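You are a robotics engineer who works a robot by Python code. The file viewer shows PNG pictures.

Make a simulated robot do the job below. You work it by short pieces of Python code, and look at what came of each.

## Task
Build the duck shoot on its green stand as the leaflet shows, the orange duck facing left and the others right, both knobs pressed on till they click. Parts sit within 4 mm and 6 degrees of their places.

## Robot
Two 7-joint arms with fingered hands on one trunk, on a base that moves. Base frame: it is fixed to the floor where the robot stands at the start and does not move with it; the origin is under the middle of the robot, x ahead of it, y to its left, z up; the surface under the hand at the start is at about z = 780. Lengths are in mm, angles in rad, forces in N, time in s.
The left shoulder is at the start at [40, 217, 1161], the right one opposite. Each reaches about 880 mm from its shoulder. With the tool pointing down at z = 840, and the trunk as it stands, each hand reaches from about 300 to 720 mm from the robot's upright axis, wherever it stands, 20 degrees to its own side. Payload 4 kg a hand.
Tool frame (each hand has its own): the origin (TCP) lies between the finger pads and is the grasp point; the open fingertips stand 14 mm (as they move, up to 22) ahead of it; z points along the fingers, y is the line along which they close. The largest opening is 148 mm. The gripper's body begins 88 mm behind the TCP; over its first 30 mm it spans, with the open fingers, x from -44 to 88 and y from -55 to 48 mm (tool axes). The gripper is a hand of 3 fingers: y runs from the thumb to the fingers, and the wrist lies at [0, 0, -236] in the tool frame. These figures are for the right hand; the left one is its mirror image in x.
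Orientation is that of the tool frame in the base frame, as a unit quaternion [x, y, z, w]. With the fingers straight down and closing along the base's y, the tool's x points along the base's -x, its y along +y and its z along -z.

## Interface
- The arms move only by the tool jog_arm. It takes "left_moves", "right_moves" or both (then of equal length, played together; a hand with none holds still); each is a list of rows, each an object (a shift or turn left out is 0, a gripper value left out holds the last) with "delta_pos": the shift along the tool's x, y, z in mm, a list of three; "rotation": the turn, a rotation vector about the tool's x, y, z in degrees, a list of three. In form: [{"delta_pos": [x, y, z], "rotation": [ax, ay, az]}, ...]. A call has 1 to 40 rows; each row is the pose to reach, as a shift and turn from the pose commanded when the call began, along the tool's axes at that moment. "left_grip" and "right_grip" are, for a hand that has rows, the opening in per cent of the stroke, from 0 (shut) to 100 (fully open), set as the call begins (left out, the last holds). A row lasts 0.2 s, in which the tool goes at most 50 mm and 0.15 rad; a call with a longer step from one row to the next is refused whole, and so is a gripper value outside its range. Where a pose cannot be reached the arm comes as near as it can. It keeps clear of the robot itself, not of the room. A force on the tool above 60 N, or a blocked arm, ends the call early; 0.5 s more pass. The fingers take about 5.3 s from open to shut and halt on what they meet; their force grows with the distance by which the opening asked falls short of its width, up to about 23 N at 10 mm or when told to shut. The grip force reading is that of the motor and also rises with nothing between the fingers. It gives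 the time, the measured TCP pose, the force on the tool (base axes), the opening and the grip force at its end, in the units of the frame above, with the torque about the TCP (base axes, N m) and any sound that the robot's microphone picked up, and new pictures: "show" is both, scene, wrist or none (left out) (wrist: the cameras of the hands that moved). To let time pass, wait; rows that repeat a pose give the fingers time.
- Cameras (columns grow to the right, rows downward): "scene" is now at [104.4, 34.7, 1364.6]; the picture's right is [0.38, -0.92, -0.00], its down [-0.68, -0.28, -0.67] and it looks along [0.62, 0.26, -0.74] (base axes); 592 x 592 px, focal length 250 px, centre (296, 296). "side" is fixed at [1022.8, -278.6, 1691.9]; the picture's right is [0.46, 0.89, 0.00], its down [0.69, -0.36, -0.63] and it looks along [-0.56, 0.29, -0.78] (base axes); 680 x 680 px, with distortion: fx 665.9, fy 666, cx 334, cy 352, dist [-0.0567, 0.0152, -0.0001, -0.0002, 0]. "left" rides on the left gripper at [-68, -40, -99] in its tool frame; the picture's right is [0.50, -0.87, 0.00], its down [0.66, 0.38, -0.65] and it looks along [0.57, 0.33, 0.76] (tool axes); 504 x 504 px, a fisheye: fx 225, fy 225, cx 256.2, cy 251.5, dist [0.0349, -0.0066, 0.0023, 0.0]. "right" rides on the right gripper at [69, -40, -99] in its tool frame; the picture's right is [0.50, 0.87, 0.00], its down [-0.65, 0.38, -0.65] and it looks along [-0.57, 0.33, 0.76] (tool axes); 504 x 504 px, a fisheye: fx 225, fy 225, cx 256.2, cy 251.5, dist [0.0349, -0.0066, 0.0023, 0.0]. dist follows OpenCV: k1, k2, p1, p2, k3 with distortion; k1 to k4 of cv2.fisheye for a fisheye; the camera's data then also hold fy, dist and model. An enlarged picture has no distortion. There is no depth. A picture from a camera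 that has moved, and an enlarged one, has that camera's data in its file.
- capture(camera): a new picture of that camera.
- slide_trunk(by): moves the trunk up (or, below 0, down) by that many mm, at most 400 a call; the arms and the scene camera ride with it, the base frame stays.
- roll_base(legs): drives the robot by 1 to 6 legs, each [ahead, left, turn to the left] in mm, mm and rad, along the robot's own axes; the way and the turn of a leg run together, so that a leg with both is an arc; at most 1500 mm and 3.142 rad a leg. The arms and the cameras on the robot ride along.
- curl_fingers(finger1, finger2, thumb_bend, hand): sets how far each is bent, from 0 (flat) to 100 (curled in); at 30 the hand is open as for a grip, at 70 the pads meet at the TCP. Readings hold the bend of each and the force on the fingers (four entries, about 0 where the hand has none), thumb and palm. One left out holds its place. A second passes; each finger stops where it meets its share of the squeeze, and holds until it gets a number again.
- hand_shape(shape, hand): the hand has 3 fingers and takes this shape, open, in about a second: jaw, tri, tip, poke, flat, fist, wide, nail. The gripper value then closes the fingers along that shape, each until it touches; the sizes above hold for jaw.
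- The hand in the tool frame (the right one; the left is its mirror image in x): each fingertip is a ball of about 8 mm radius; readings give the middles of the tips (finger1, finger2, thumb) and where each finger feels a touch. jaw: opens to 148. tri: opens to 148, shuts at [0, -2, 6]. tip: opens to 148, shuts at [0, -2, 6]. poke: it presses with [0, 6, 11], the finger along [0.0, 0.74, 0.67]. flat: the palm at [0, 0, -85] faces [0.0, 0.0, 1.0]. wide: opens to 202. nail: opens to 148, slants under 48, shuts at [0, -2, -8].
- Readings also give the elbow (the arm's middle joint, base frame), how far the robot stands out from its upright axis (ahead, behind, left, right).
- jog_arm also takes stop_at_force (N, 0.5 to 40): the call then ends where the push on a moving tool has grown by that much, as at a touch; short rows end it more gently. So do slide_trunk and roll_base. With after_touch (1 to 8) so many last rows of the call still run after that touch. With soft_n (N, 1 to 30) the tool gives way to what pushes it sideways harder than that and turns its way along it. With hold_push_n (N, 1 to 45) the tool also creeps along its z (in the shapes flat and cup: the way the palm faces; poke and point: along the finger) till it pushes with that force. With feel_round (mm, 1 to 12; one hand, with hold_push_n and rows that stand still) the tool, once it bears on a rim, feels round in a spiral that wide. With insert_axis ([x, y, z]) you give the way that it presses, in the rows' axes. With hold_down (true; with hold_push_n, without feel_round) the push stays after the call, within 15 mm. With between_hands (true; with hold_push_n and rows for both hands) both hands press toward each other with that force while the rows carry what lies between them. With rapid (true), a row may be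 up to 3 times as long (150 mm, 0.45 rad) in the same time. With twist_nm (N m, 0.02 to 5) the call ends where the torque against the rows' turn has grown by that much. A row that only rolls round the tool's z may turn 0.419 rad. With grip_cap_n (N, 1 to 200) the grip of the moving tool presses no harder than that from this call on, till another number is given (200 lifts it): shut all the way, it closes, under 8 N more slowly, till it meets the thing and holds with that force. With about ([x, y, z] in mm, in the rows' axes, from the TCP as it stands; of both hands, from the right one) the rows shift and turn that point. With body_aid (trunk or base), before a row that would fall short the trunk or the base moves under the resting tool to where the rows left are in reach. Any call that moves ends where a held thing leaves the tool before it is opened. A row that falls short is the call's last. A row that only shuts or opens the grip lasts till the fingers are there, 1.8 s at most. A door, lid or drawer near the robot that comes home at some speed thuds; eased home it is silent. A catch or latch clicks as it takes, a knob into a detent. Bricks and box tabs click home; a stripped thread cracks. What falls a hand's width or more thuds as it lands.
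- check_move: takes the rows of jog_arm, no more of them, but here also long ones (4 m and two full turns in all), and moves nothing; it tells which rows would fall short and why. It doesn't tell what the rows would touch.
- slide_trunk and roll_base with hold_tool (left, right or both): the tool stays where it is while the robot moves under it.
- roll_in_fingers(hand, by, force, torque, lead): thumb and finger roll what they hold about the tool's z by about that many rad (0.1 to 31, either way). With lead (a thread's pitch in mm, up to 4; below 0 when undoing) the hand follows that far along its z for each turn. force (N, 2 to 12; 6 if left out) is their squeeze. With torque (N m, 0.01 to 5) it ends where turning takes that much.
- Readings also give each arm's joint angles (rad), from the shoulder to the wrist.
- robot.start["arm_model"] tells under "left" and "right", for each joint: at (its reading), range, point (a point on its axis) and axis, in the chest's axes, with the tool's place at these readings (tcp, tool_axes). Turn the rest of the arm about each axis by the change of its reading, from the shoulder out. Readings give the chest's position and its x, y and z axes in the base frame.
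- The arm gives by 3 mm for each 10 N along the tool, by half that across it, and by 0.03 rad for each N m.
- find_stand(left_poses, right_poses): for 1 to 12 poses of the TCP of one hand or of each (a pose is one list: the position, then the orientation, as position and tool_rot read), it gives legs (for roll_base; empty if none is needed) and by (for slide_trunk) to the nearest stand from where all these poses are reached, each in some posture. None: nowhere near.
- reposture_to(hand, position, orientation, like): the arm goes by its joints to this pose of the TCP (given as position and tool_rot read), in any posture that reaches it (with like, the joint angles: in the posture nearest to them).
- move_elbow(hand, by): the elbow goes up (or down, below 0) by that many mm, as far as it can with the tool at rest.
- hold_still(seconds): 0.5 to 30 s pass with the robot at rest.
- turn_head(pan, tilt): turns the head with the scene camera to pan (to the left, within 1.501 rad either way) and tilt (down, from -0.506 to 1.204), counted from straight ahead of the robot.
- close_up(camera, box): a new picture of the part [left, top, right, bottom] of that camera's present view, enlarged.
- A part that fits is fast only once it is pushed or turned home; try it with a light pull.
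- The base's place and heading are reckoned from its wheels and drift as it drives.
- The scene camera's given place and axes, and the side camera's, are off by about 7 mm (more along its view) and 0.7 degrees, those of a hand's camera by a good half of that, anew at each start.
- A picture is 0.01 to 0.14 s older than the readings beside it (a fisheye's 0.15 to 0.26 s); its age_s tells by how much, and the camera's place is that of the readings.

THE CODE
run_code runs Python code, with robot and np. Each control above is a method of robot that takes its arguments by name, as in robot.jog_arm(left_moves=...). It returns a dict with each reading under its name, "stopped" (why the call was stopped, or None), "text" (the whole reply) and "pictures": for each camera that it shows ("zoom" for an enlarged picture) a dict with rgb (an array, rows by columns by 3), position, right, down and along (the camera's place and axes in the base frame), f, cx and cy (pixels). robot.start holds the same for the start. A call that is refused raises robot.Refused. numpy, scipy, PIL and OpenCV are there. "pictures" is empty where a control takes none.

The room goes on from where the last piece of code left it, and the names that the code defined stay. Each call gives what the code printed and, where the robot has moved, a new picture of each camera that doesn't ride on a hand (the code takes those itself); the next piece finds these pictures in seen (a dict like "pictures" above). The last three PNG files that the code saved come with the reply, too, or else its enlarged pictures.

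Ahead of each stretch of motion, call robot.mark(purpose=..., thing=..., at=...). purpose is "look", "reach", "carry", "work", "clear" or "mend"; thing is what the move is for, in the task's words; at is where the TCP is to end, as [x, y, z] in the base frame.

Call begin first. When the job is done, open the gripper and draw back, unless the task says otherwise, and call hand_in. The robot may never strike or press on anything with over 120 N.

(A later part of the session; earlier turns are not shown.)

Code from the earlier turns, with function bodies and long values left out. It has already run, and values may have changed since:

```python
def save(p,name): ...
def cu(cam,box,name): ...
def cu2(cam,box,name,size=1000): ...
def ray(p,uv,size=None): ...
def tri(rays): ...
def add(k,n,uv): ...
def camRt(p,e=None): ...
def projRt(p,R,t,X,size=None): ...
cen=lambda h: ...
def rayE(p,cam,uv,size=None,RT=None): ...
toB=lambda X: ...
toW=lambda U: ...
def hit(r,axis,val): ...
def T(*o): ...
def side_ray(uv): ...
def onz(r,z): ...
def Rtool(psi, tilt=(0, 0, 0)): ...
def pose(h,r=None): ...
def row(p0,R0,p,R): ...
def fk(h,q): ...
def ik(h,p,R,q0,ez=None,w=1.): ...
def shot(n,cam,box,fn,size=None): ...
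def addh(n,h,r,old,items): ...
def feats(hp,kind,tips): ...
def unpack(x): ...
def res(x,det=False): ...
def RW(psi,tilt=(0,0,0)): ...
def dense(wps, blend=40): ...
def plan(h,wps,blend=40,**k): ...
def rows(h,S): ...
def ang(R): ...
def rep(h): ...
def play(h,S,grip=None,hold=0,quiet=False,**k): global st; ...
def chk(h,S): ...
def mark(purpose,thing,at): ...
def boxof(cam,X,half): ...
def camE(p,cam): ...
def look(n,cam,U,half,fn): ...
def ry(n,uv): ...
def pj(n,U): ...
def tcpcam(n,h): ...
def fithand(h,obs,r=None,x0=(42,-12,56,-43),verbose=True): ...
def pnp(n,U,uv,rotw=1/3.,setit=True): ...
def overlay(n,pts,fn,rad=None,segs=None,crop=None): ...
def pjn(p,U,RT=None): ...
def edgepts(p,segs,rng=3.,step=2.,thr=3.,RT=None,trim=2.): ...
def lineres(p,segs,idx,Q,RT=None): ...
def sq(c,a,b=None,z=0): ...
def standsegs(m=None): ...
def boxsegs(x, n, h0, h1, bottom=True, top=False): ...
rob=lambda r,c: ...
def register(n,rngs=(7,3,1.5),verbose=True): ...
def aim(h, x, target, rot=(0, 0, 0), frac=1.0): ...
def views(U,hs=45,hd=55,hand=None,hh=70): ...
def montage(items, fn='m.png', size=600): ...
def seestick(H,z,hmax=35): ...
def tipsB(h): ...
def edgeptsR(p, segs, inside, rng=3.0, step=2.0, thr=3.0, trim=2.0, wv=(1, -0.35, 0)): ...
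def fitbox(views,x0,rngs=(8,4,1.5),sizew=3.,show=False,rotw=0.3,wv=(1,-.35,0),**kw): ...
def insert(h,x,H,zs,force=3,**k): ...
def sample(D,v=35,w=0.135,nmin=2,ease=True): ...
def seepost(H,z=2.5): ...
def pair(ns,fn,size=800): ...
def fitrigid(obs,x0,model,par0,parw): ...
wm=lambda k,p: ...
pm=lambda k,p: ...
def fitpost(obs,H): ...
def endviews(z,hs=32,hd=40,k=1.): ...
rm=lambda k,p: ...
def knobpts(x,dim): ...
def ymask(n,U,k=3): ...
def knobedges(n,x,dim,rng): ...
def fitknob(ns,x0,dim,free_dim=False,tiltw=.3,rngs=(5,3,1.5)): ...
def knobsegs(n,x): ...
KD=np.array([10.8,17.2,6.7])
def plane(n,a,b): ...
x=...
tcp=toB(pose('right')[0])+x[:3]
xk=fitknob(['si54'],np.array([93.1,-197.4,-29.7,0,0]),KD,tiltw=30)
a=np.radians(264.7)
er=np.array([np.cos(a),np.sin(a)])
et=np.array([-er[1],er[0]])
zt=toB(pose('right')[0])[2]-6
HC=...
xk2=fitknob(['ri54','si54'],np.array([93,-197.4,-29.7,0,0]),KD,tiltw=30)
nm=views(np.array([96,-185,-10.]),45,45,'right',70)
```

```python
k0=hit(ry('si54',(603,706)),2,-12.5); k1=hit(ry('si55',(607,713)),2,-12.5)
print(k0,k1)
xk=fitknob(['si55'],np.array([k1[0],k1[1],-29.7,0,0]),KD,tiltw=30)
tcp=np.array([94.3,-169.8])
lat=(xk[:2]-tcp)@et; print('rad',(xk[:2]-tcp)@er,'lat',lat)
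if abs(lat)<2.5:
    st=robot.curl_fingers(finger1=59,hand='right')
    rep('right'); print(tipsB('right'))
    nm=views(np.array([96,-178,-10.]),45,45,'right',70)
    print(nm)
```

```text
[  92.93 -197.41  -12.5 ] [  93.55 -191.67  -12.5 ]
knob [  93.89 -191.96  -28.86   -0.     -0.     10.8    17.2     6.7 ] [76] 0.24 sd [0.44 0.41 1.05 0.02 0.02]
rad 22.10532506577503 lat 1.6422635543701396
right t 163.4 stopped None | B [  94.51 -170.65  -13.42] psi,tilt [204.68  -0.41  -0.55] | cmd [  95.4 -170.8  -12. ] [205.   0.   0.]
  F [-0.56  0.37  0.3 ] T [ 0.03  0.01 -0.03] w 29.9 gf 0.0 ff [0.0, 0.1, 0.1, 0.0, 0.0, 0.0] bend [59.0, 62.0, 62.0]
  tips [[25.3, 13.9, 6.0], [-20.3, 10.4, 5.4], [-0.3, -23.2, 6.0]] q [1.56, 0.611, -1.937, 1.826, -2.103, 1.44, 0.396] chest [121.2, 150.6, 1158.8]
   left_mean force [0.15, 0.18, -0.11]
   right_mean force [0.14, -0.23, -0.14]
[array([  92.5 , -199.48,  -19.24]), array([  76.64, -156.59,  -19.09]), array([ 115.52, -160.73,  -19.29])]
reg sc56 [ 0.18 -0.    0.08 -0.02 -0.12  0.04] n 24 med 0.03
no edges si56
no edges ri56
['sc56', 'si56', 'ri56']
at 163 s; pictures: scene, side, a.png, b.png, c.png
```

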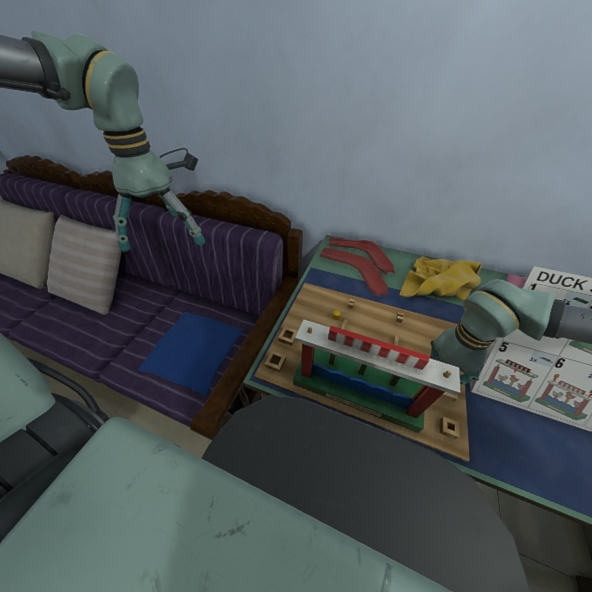

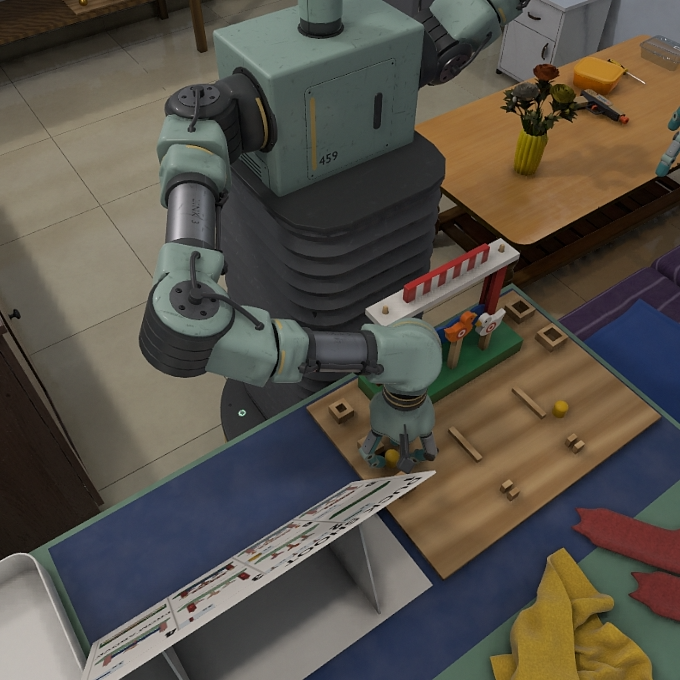

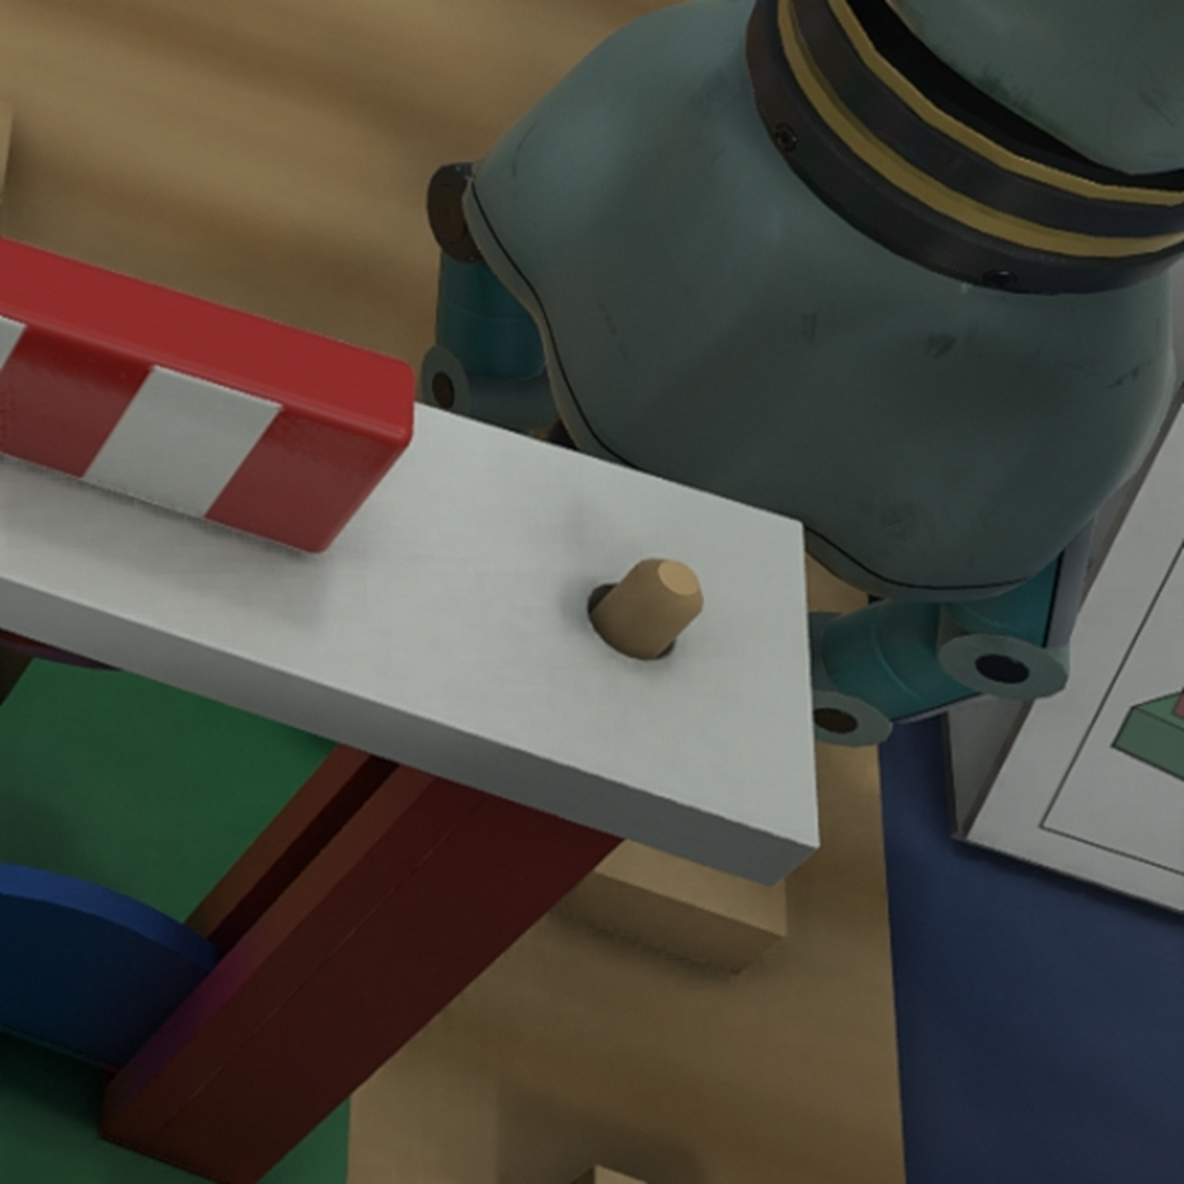

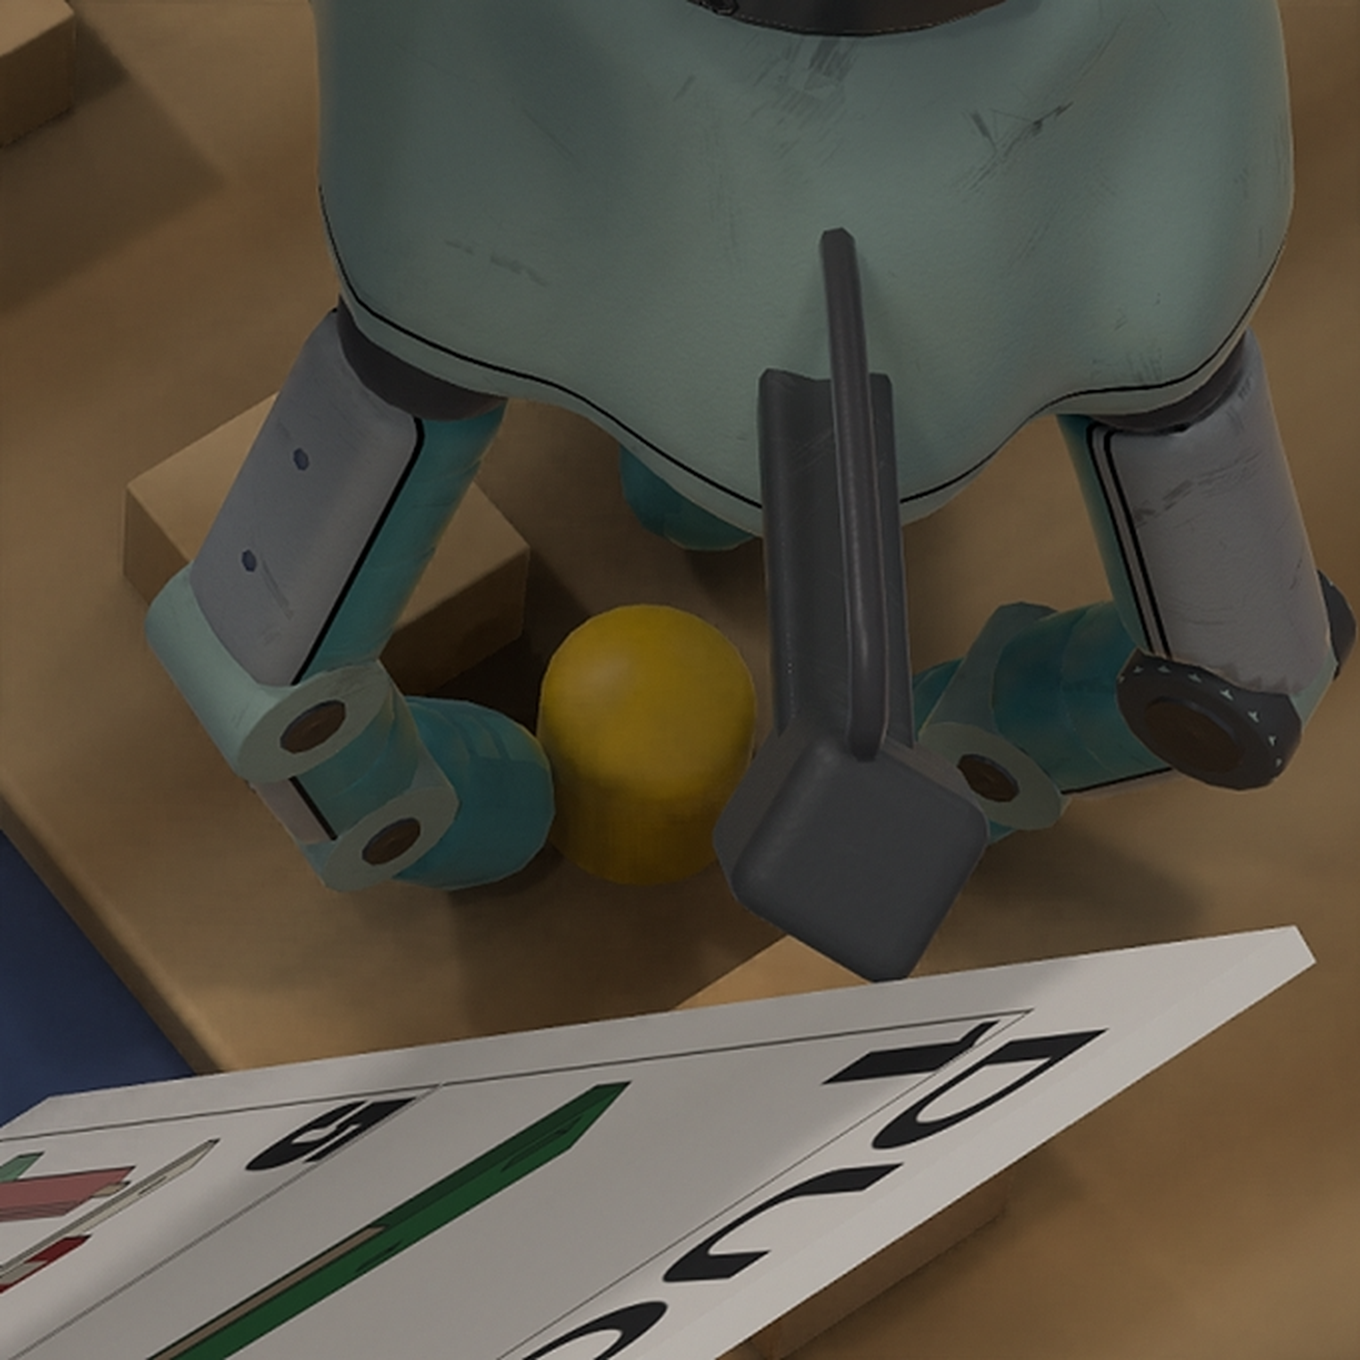

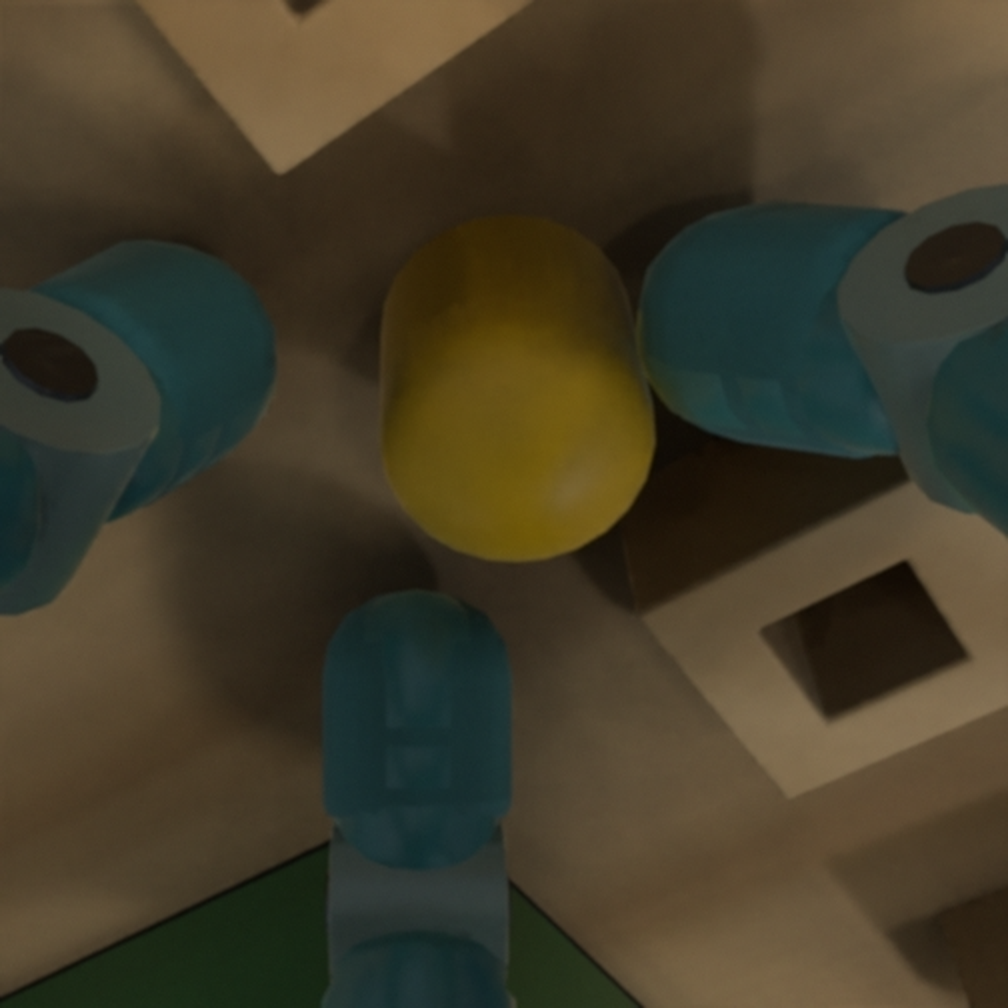

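```python
k2=hit(ry('si56',(647,707)),2,-12.5); lat=(k2[:2]-tcp)@et; print(k2,'rad',(k2[:2]-tcp)@er,'lat',lat)
if abs(lat)<3.2:
    st=robot.curl_fingers(finger1=62,hand='right')
    rep('right'); print(tipsB('right'))
    nm=views(np.array([96,-175,-10.]),45,40,'right',70)
    print(nm)
```

```text
[  96.03 -180.85  -12.5 ] rad 10.843255752366375 lat 2.7476990565161867
right t 164.3 stopped None | B [  94.51 -170.65  -13.52] psi,tilt [204.68  -0.41  -0.55] | cmd [  95.4 -170.8  -12. ] [205.   0.   0.]
  F [-0.34  0.45  0.3 ] T [ 0.01 -0.01  0.02] w 24.8 gf 0.0 ff [0.0, 0.0, 0.0, 0.1, 0.1, 0.1] bend [62.0, 62.0, 62.0]
  tips [[19.9, 11.1, 6.2], [-20.3, 10.4, 5.4], [-0.3, -23.2, 6.0]] q [1.56, 0.611, -1.937, 1.826, -2.103, 1.44, 0.396] chest [121.2, 150.6, 1158.8]
   left_mean force [-0.08, -0.07, -0.2]
   right_mean force [0.11, -0.33, 0.2]
[array([  92.79, -193.41,  -19.58]), array([  76.64, -156.59,  -19.19]), array([ 115.52, -160.73,  -19.39])]
reg sc57 [ 0.17 -0.17  0.12 -0.12 -0.12 -0.  ] n 26 med 0.07
no edges si57
no edges ri57
['sc57', 'si57', 'ri57']
at 164 s; pictures: scene, side, a.png, b.png, c.png
```

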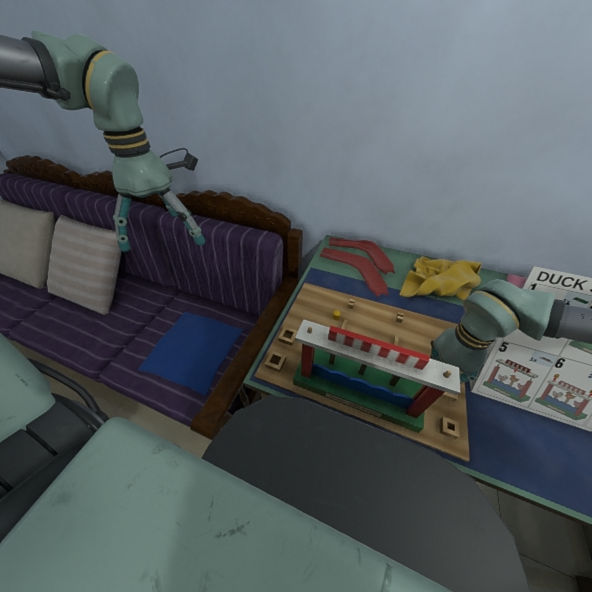

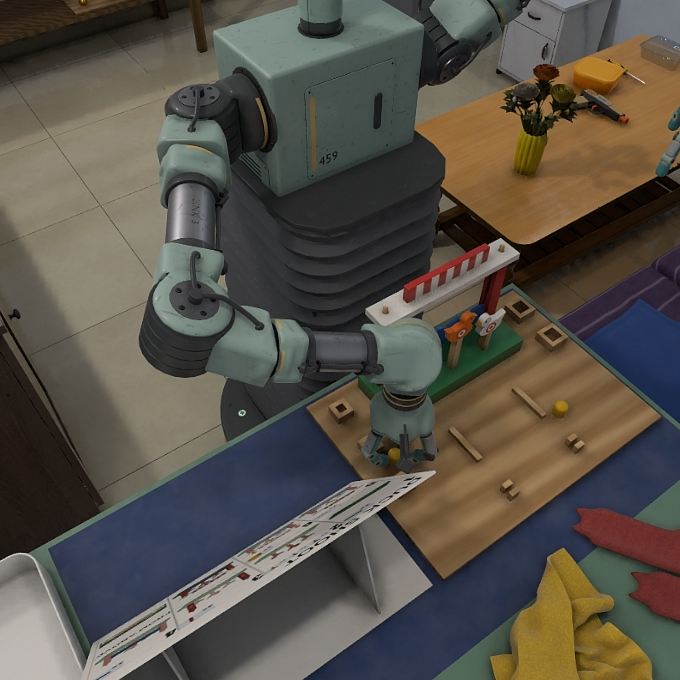

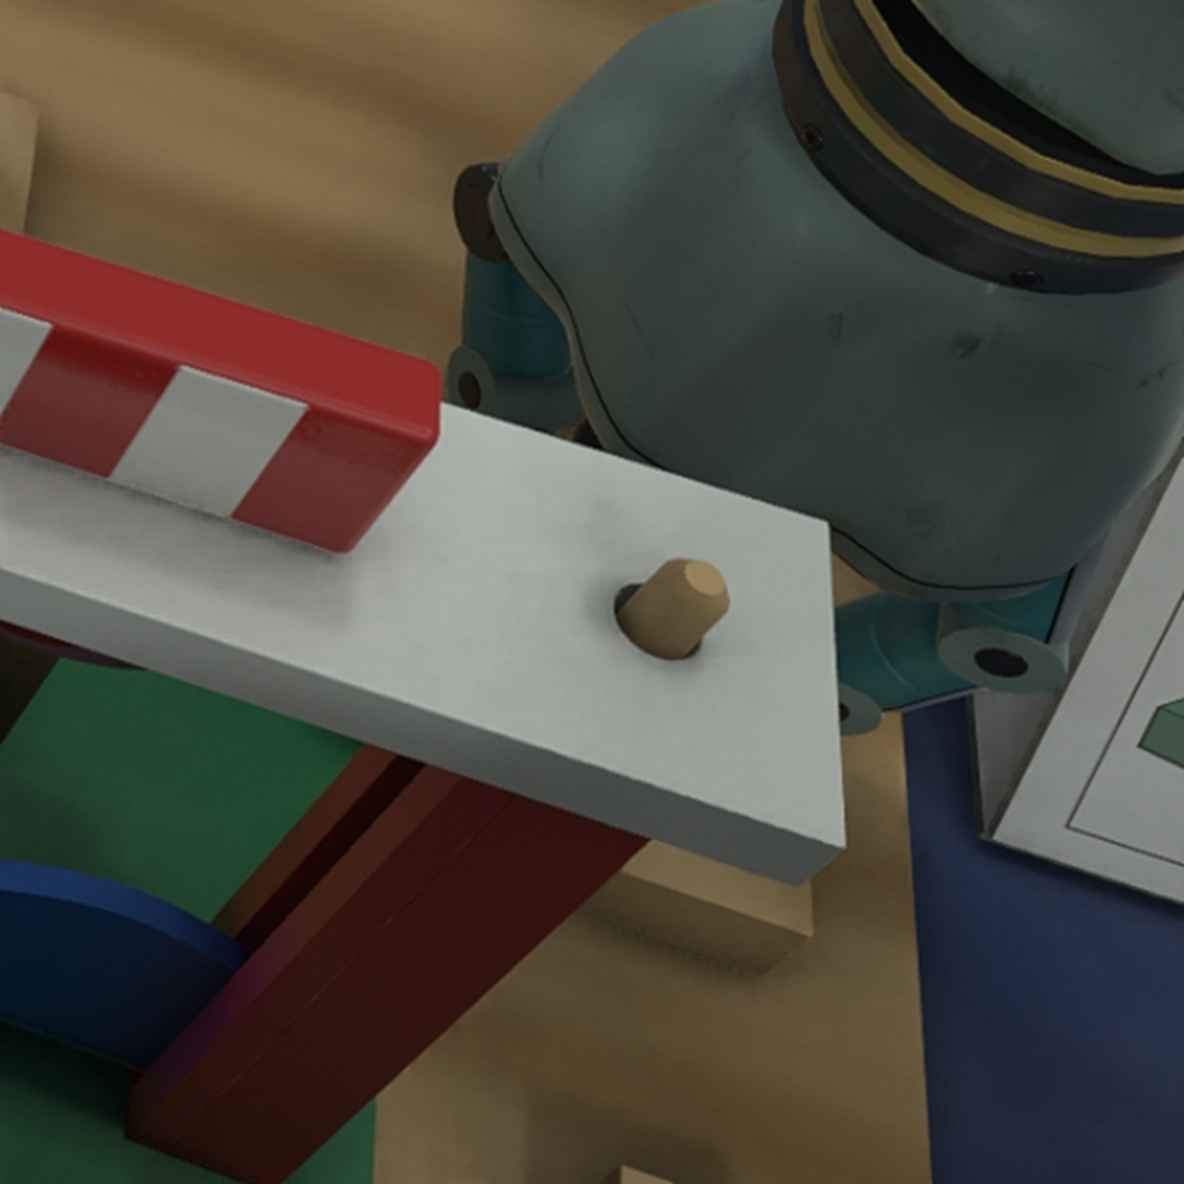

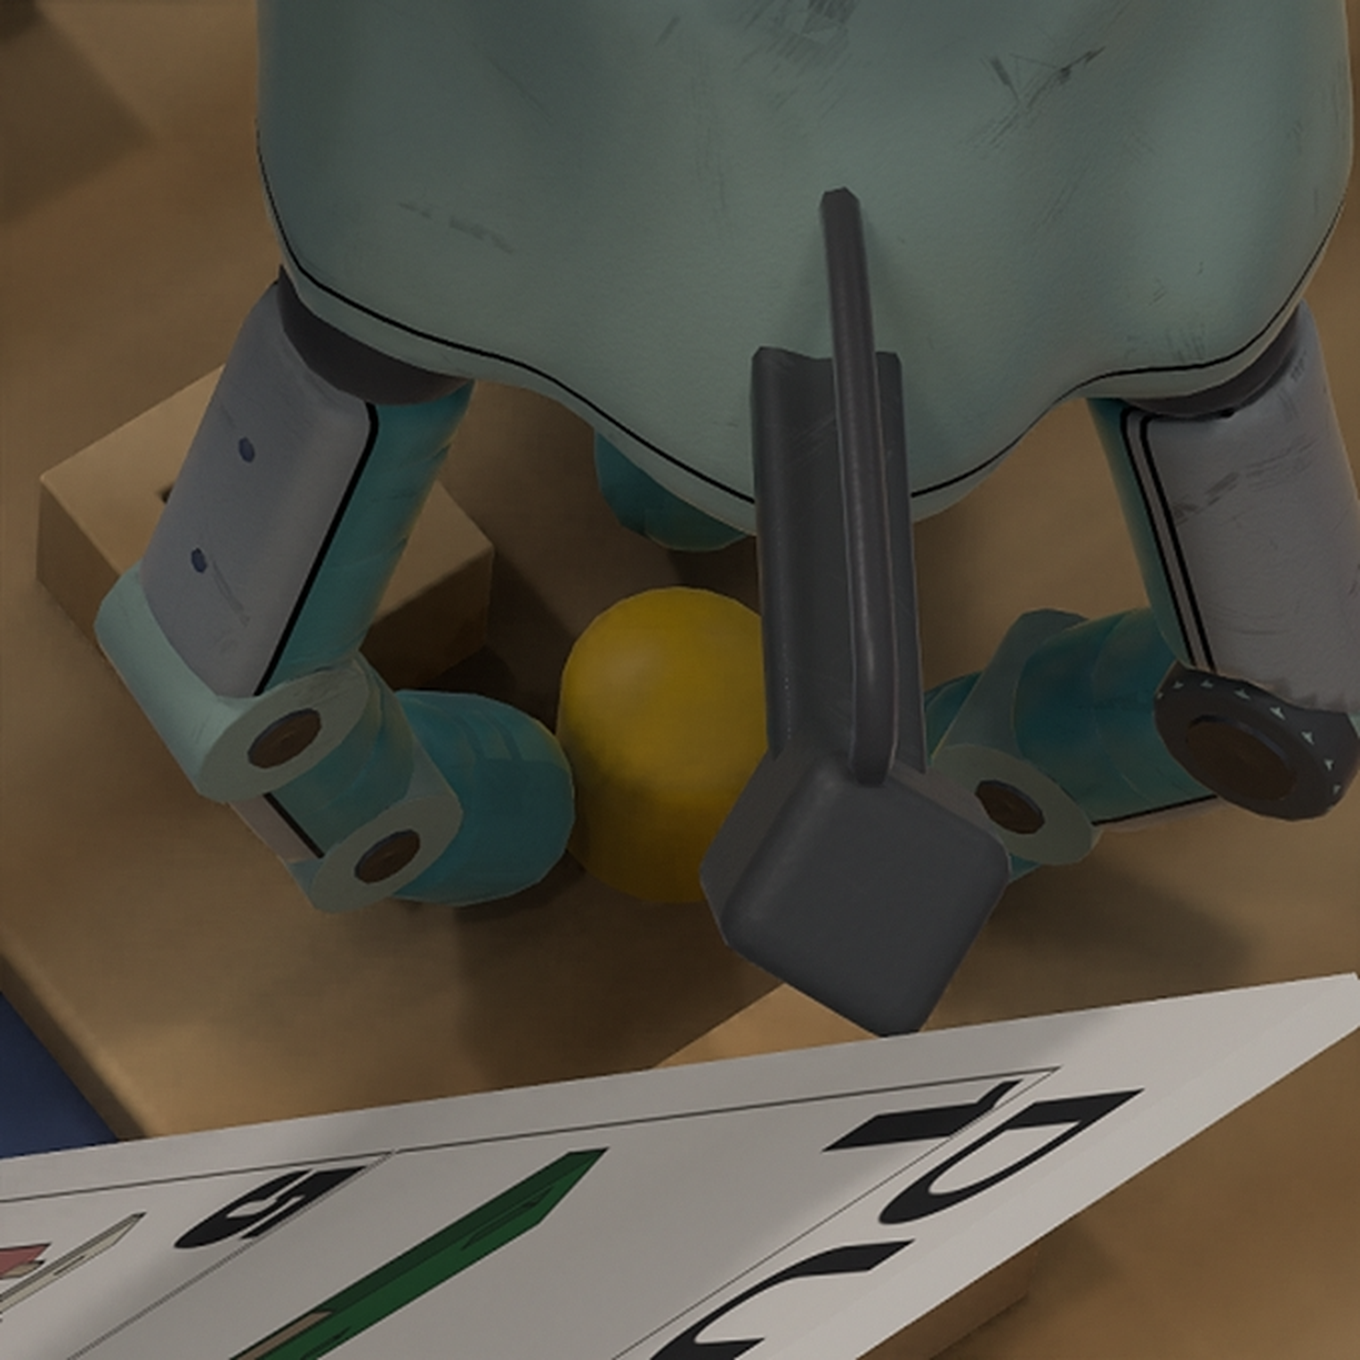

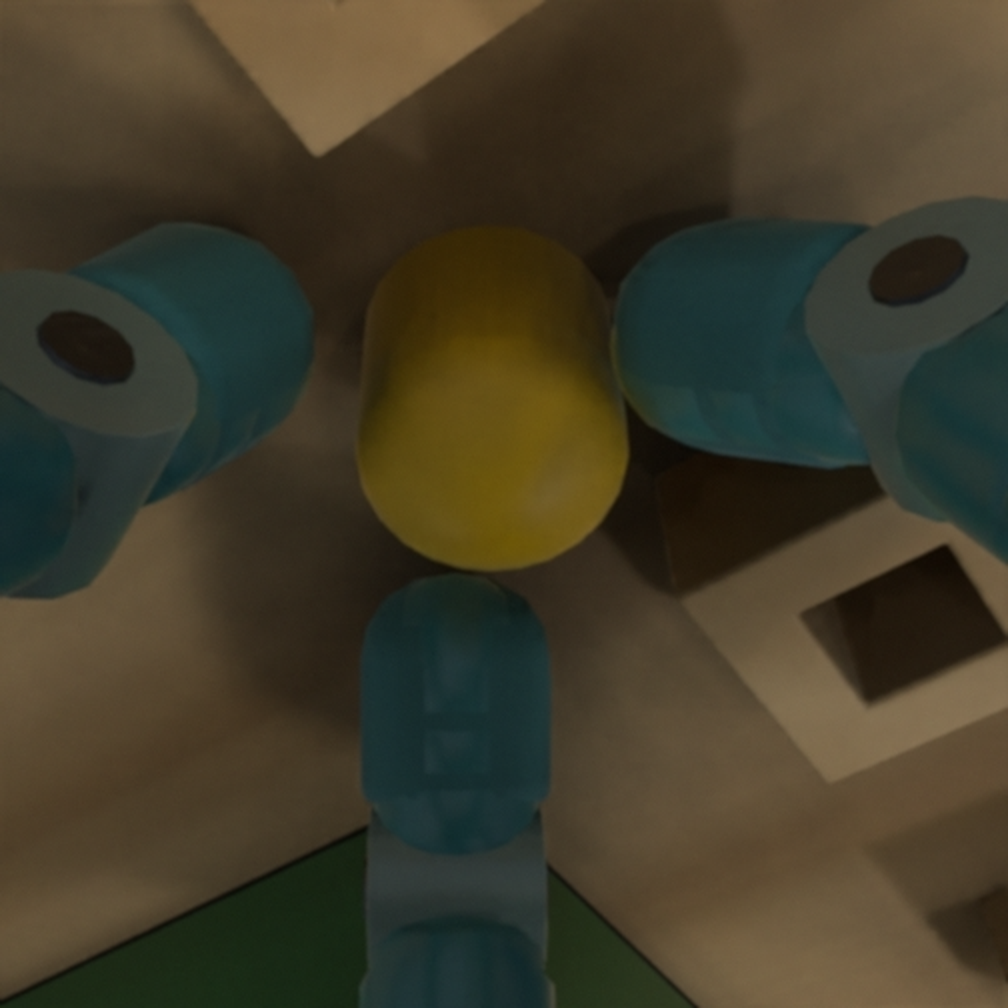

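```python
print(pnp('ri57',HC[[0,2,4]].tolist()+[[52.3,-186.9,-12.4]][:0],np.array([(319,157),(681,601),(829,783)],float),rotw=1.0) if False else '')
x=fithand('right',[('sc57','m',0,(1001,662)),('si57','m',0,(285,738)),('si57','d',0,(387,856))],x0=(39,-11,54,-42))
k3=hit(ry('si57',(681,703)),2,-12.5); print(k3)
xk=fitknob(['si57'],np.array([k3[0],k3[1],-29.7,0,0]),KD,tiltw=30)
# thumb pin, both ends
p0=toB(pose('right')[0])
a1=hit(ry('sc57',(469,388)),2,p0[2]+11); a2=hit(ry('si57',(1010,807)),2,p0[2]+11); print('thumb pin',a1,a2,(a1+a2)/2,np.linalg.norm(a1-a2))
b2=hit(ry('si57',(387,856)),2,p0[2]+11); print(b2)
L=np.linalg.norm(a1-a2)/2
tm=(a1+a2)[:2]/2; fm=b2[:2]-L*et
e2=np.array([np.cos(np.radians(24.7)),np.sin(np.radians(24.7))])
s=np.linalg.solve(np.array([e2,-er]).T,tm-fm); print('radii',s,'axis',tm-s[0]*e2)
```

```text
offset [-0.    1.15 -0.13] true TCP [  94.51 -169.5   -13.66] par [ 40.29 -11.06  52.6  -42.05] res [-1.3 -1.6 -1.3 -0.   0.   0. ]
[  96.86 -175.29  -12.5 ]
knob [  97.81 -176.11  -27.19    0.     -0.     10.8    17.2     6.7 ] [42] 0.14 sd [0.58 0.54 1.34 0.02 0.02]
thumb pin [ 124.82 -150.53   -2.52] [ 125.92 -161.97   -2.52] [ 125.37 -156.25   -2.52] 11.491746971896044
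[  98.53 -210.14   -2.52]
radii [31.74 40.27] axis [  96.53 -169.51]
at 164 s; pictures: none, as the robot has not moved
```

```python
G=np.array([97.6,-176.3,-12.0])
mark('reach','yellow knob (right)',toW(G))
S=plan('right',[(toW(G),RW(205))],v=4,nmin=2)
play('right',S)
p=toB(pose('right')[0]); d=p[:2]-np.array([94.51,-170.65])-np.array([2.5,-5.6]); print('miss',d)
if np.linalg.norm(d)<1.8:
    play('right',[S[-1]],grip=0,grip_cap_n=7)
nm=views(np.array([97,-175,-15.]),45,40,'right',70)
print(nm)
```

```text
right t 165.6 stopped None | B [  98.1  -177.17  -13.92] psi,tilt [204.68  -0.34  -0.46] | cmd [  97.6 -176.3  -12. ] [205.   0.  -0.]
  F [-0.45 -0.34  1.2 ] T [0.01 0.02 0.  ] w 24.7 gf 0.2 ff [0.0, 0.0, 0.0, 0.0, 0.0, 0.0] bend [62.0, 62.0, 62.0]
  tips [[19.9, 11.1, 6.2], [-20.3, 10.4, 5.4], [-0.3, -23.2, 6.0]] q [1.56, 0.621, -1.939, 1.819, -2.1, 1.436, 0.379] chest [121.2, 150.5, 1158.8]
   right joints allow a turn about the tool's z of [3.142, -3.491]
miss [ 1.09 -0.92]
right t 167.0 stopped None | B [  98.09 -177.27  -13.92] psi,tilt [204.68  -0.34  -0.46] | cmd [  97.6 -176.3  -12. ] [205.   0.  -0.]
  F [ 0.58 -0.18 -0.5 ] T [ 0.01 -0.02 -0.03] w 19.4 gf 6.9 ff [5.3, 5.7, 0.0, 0.1, 5.4, 0.1] bend [66.0, 66.0, 65.0]
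  tips [[13.5, 8.8, 5.2], [-14.3, 8.0, 4.6], [-0.4, -16.1, 4.9]] q [1.56, 0.621, -1.939, 1.819, -2.1, 1.435, 0.379] chest [121.2, 150.5, 1158.8]
   left_mean force [-0.27, 0.11, -0.01]
   right_mean force [-0.26, 0.1, 0.2]
   right_touch [[8.1, 6.4, 3.9], [-10.8, 4.8, 3.5], [-0.8, -10.7, 5.1]]
   right joints allow a turn about the tool's z of [3.142, -3.491]
reg sc58 [ 0.16 -0.19  0.12 -0.13 -0.11 -0.01] n 26 med 0.07
no edges si58
no edges ri58
['sc58', 'si58', 'ri58']
at 167 s; pictures: scene, side, a.png, b.png, c.png
```

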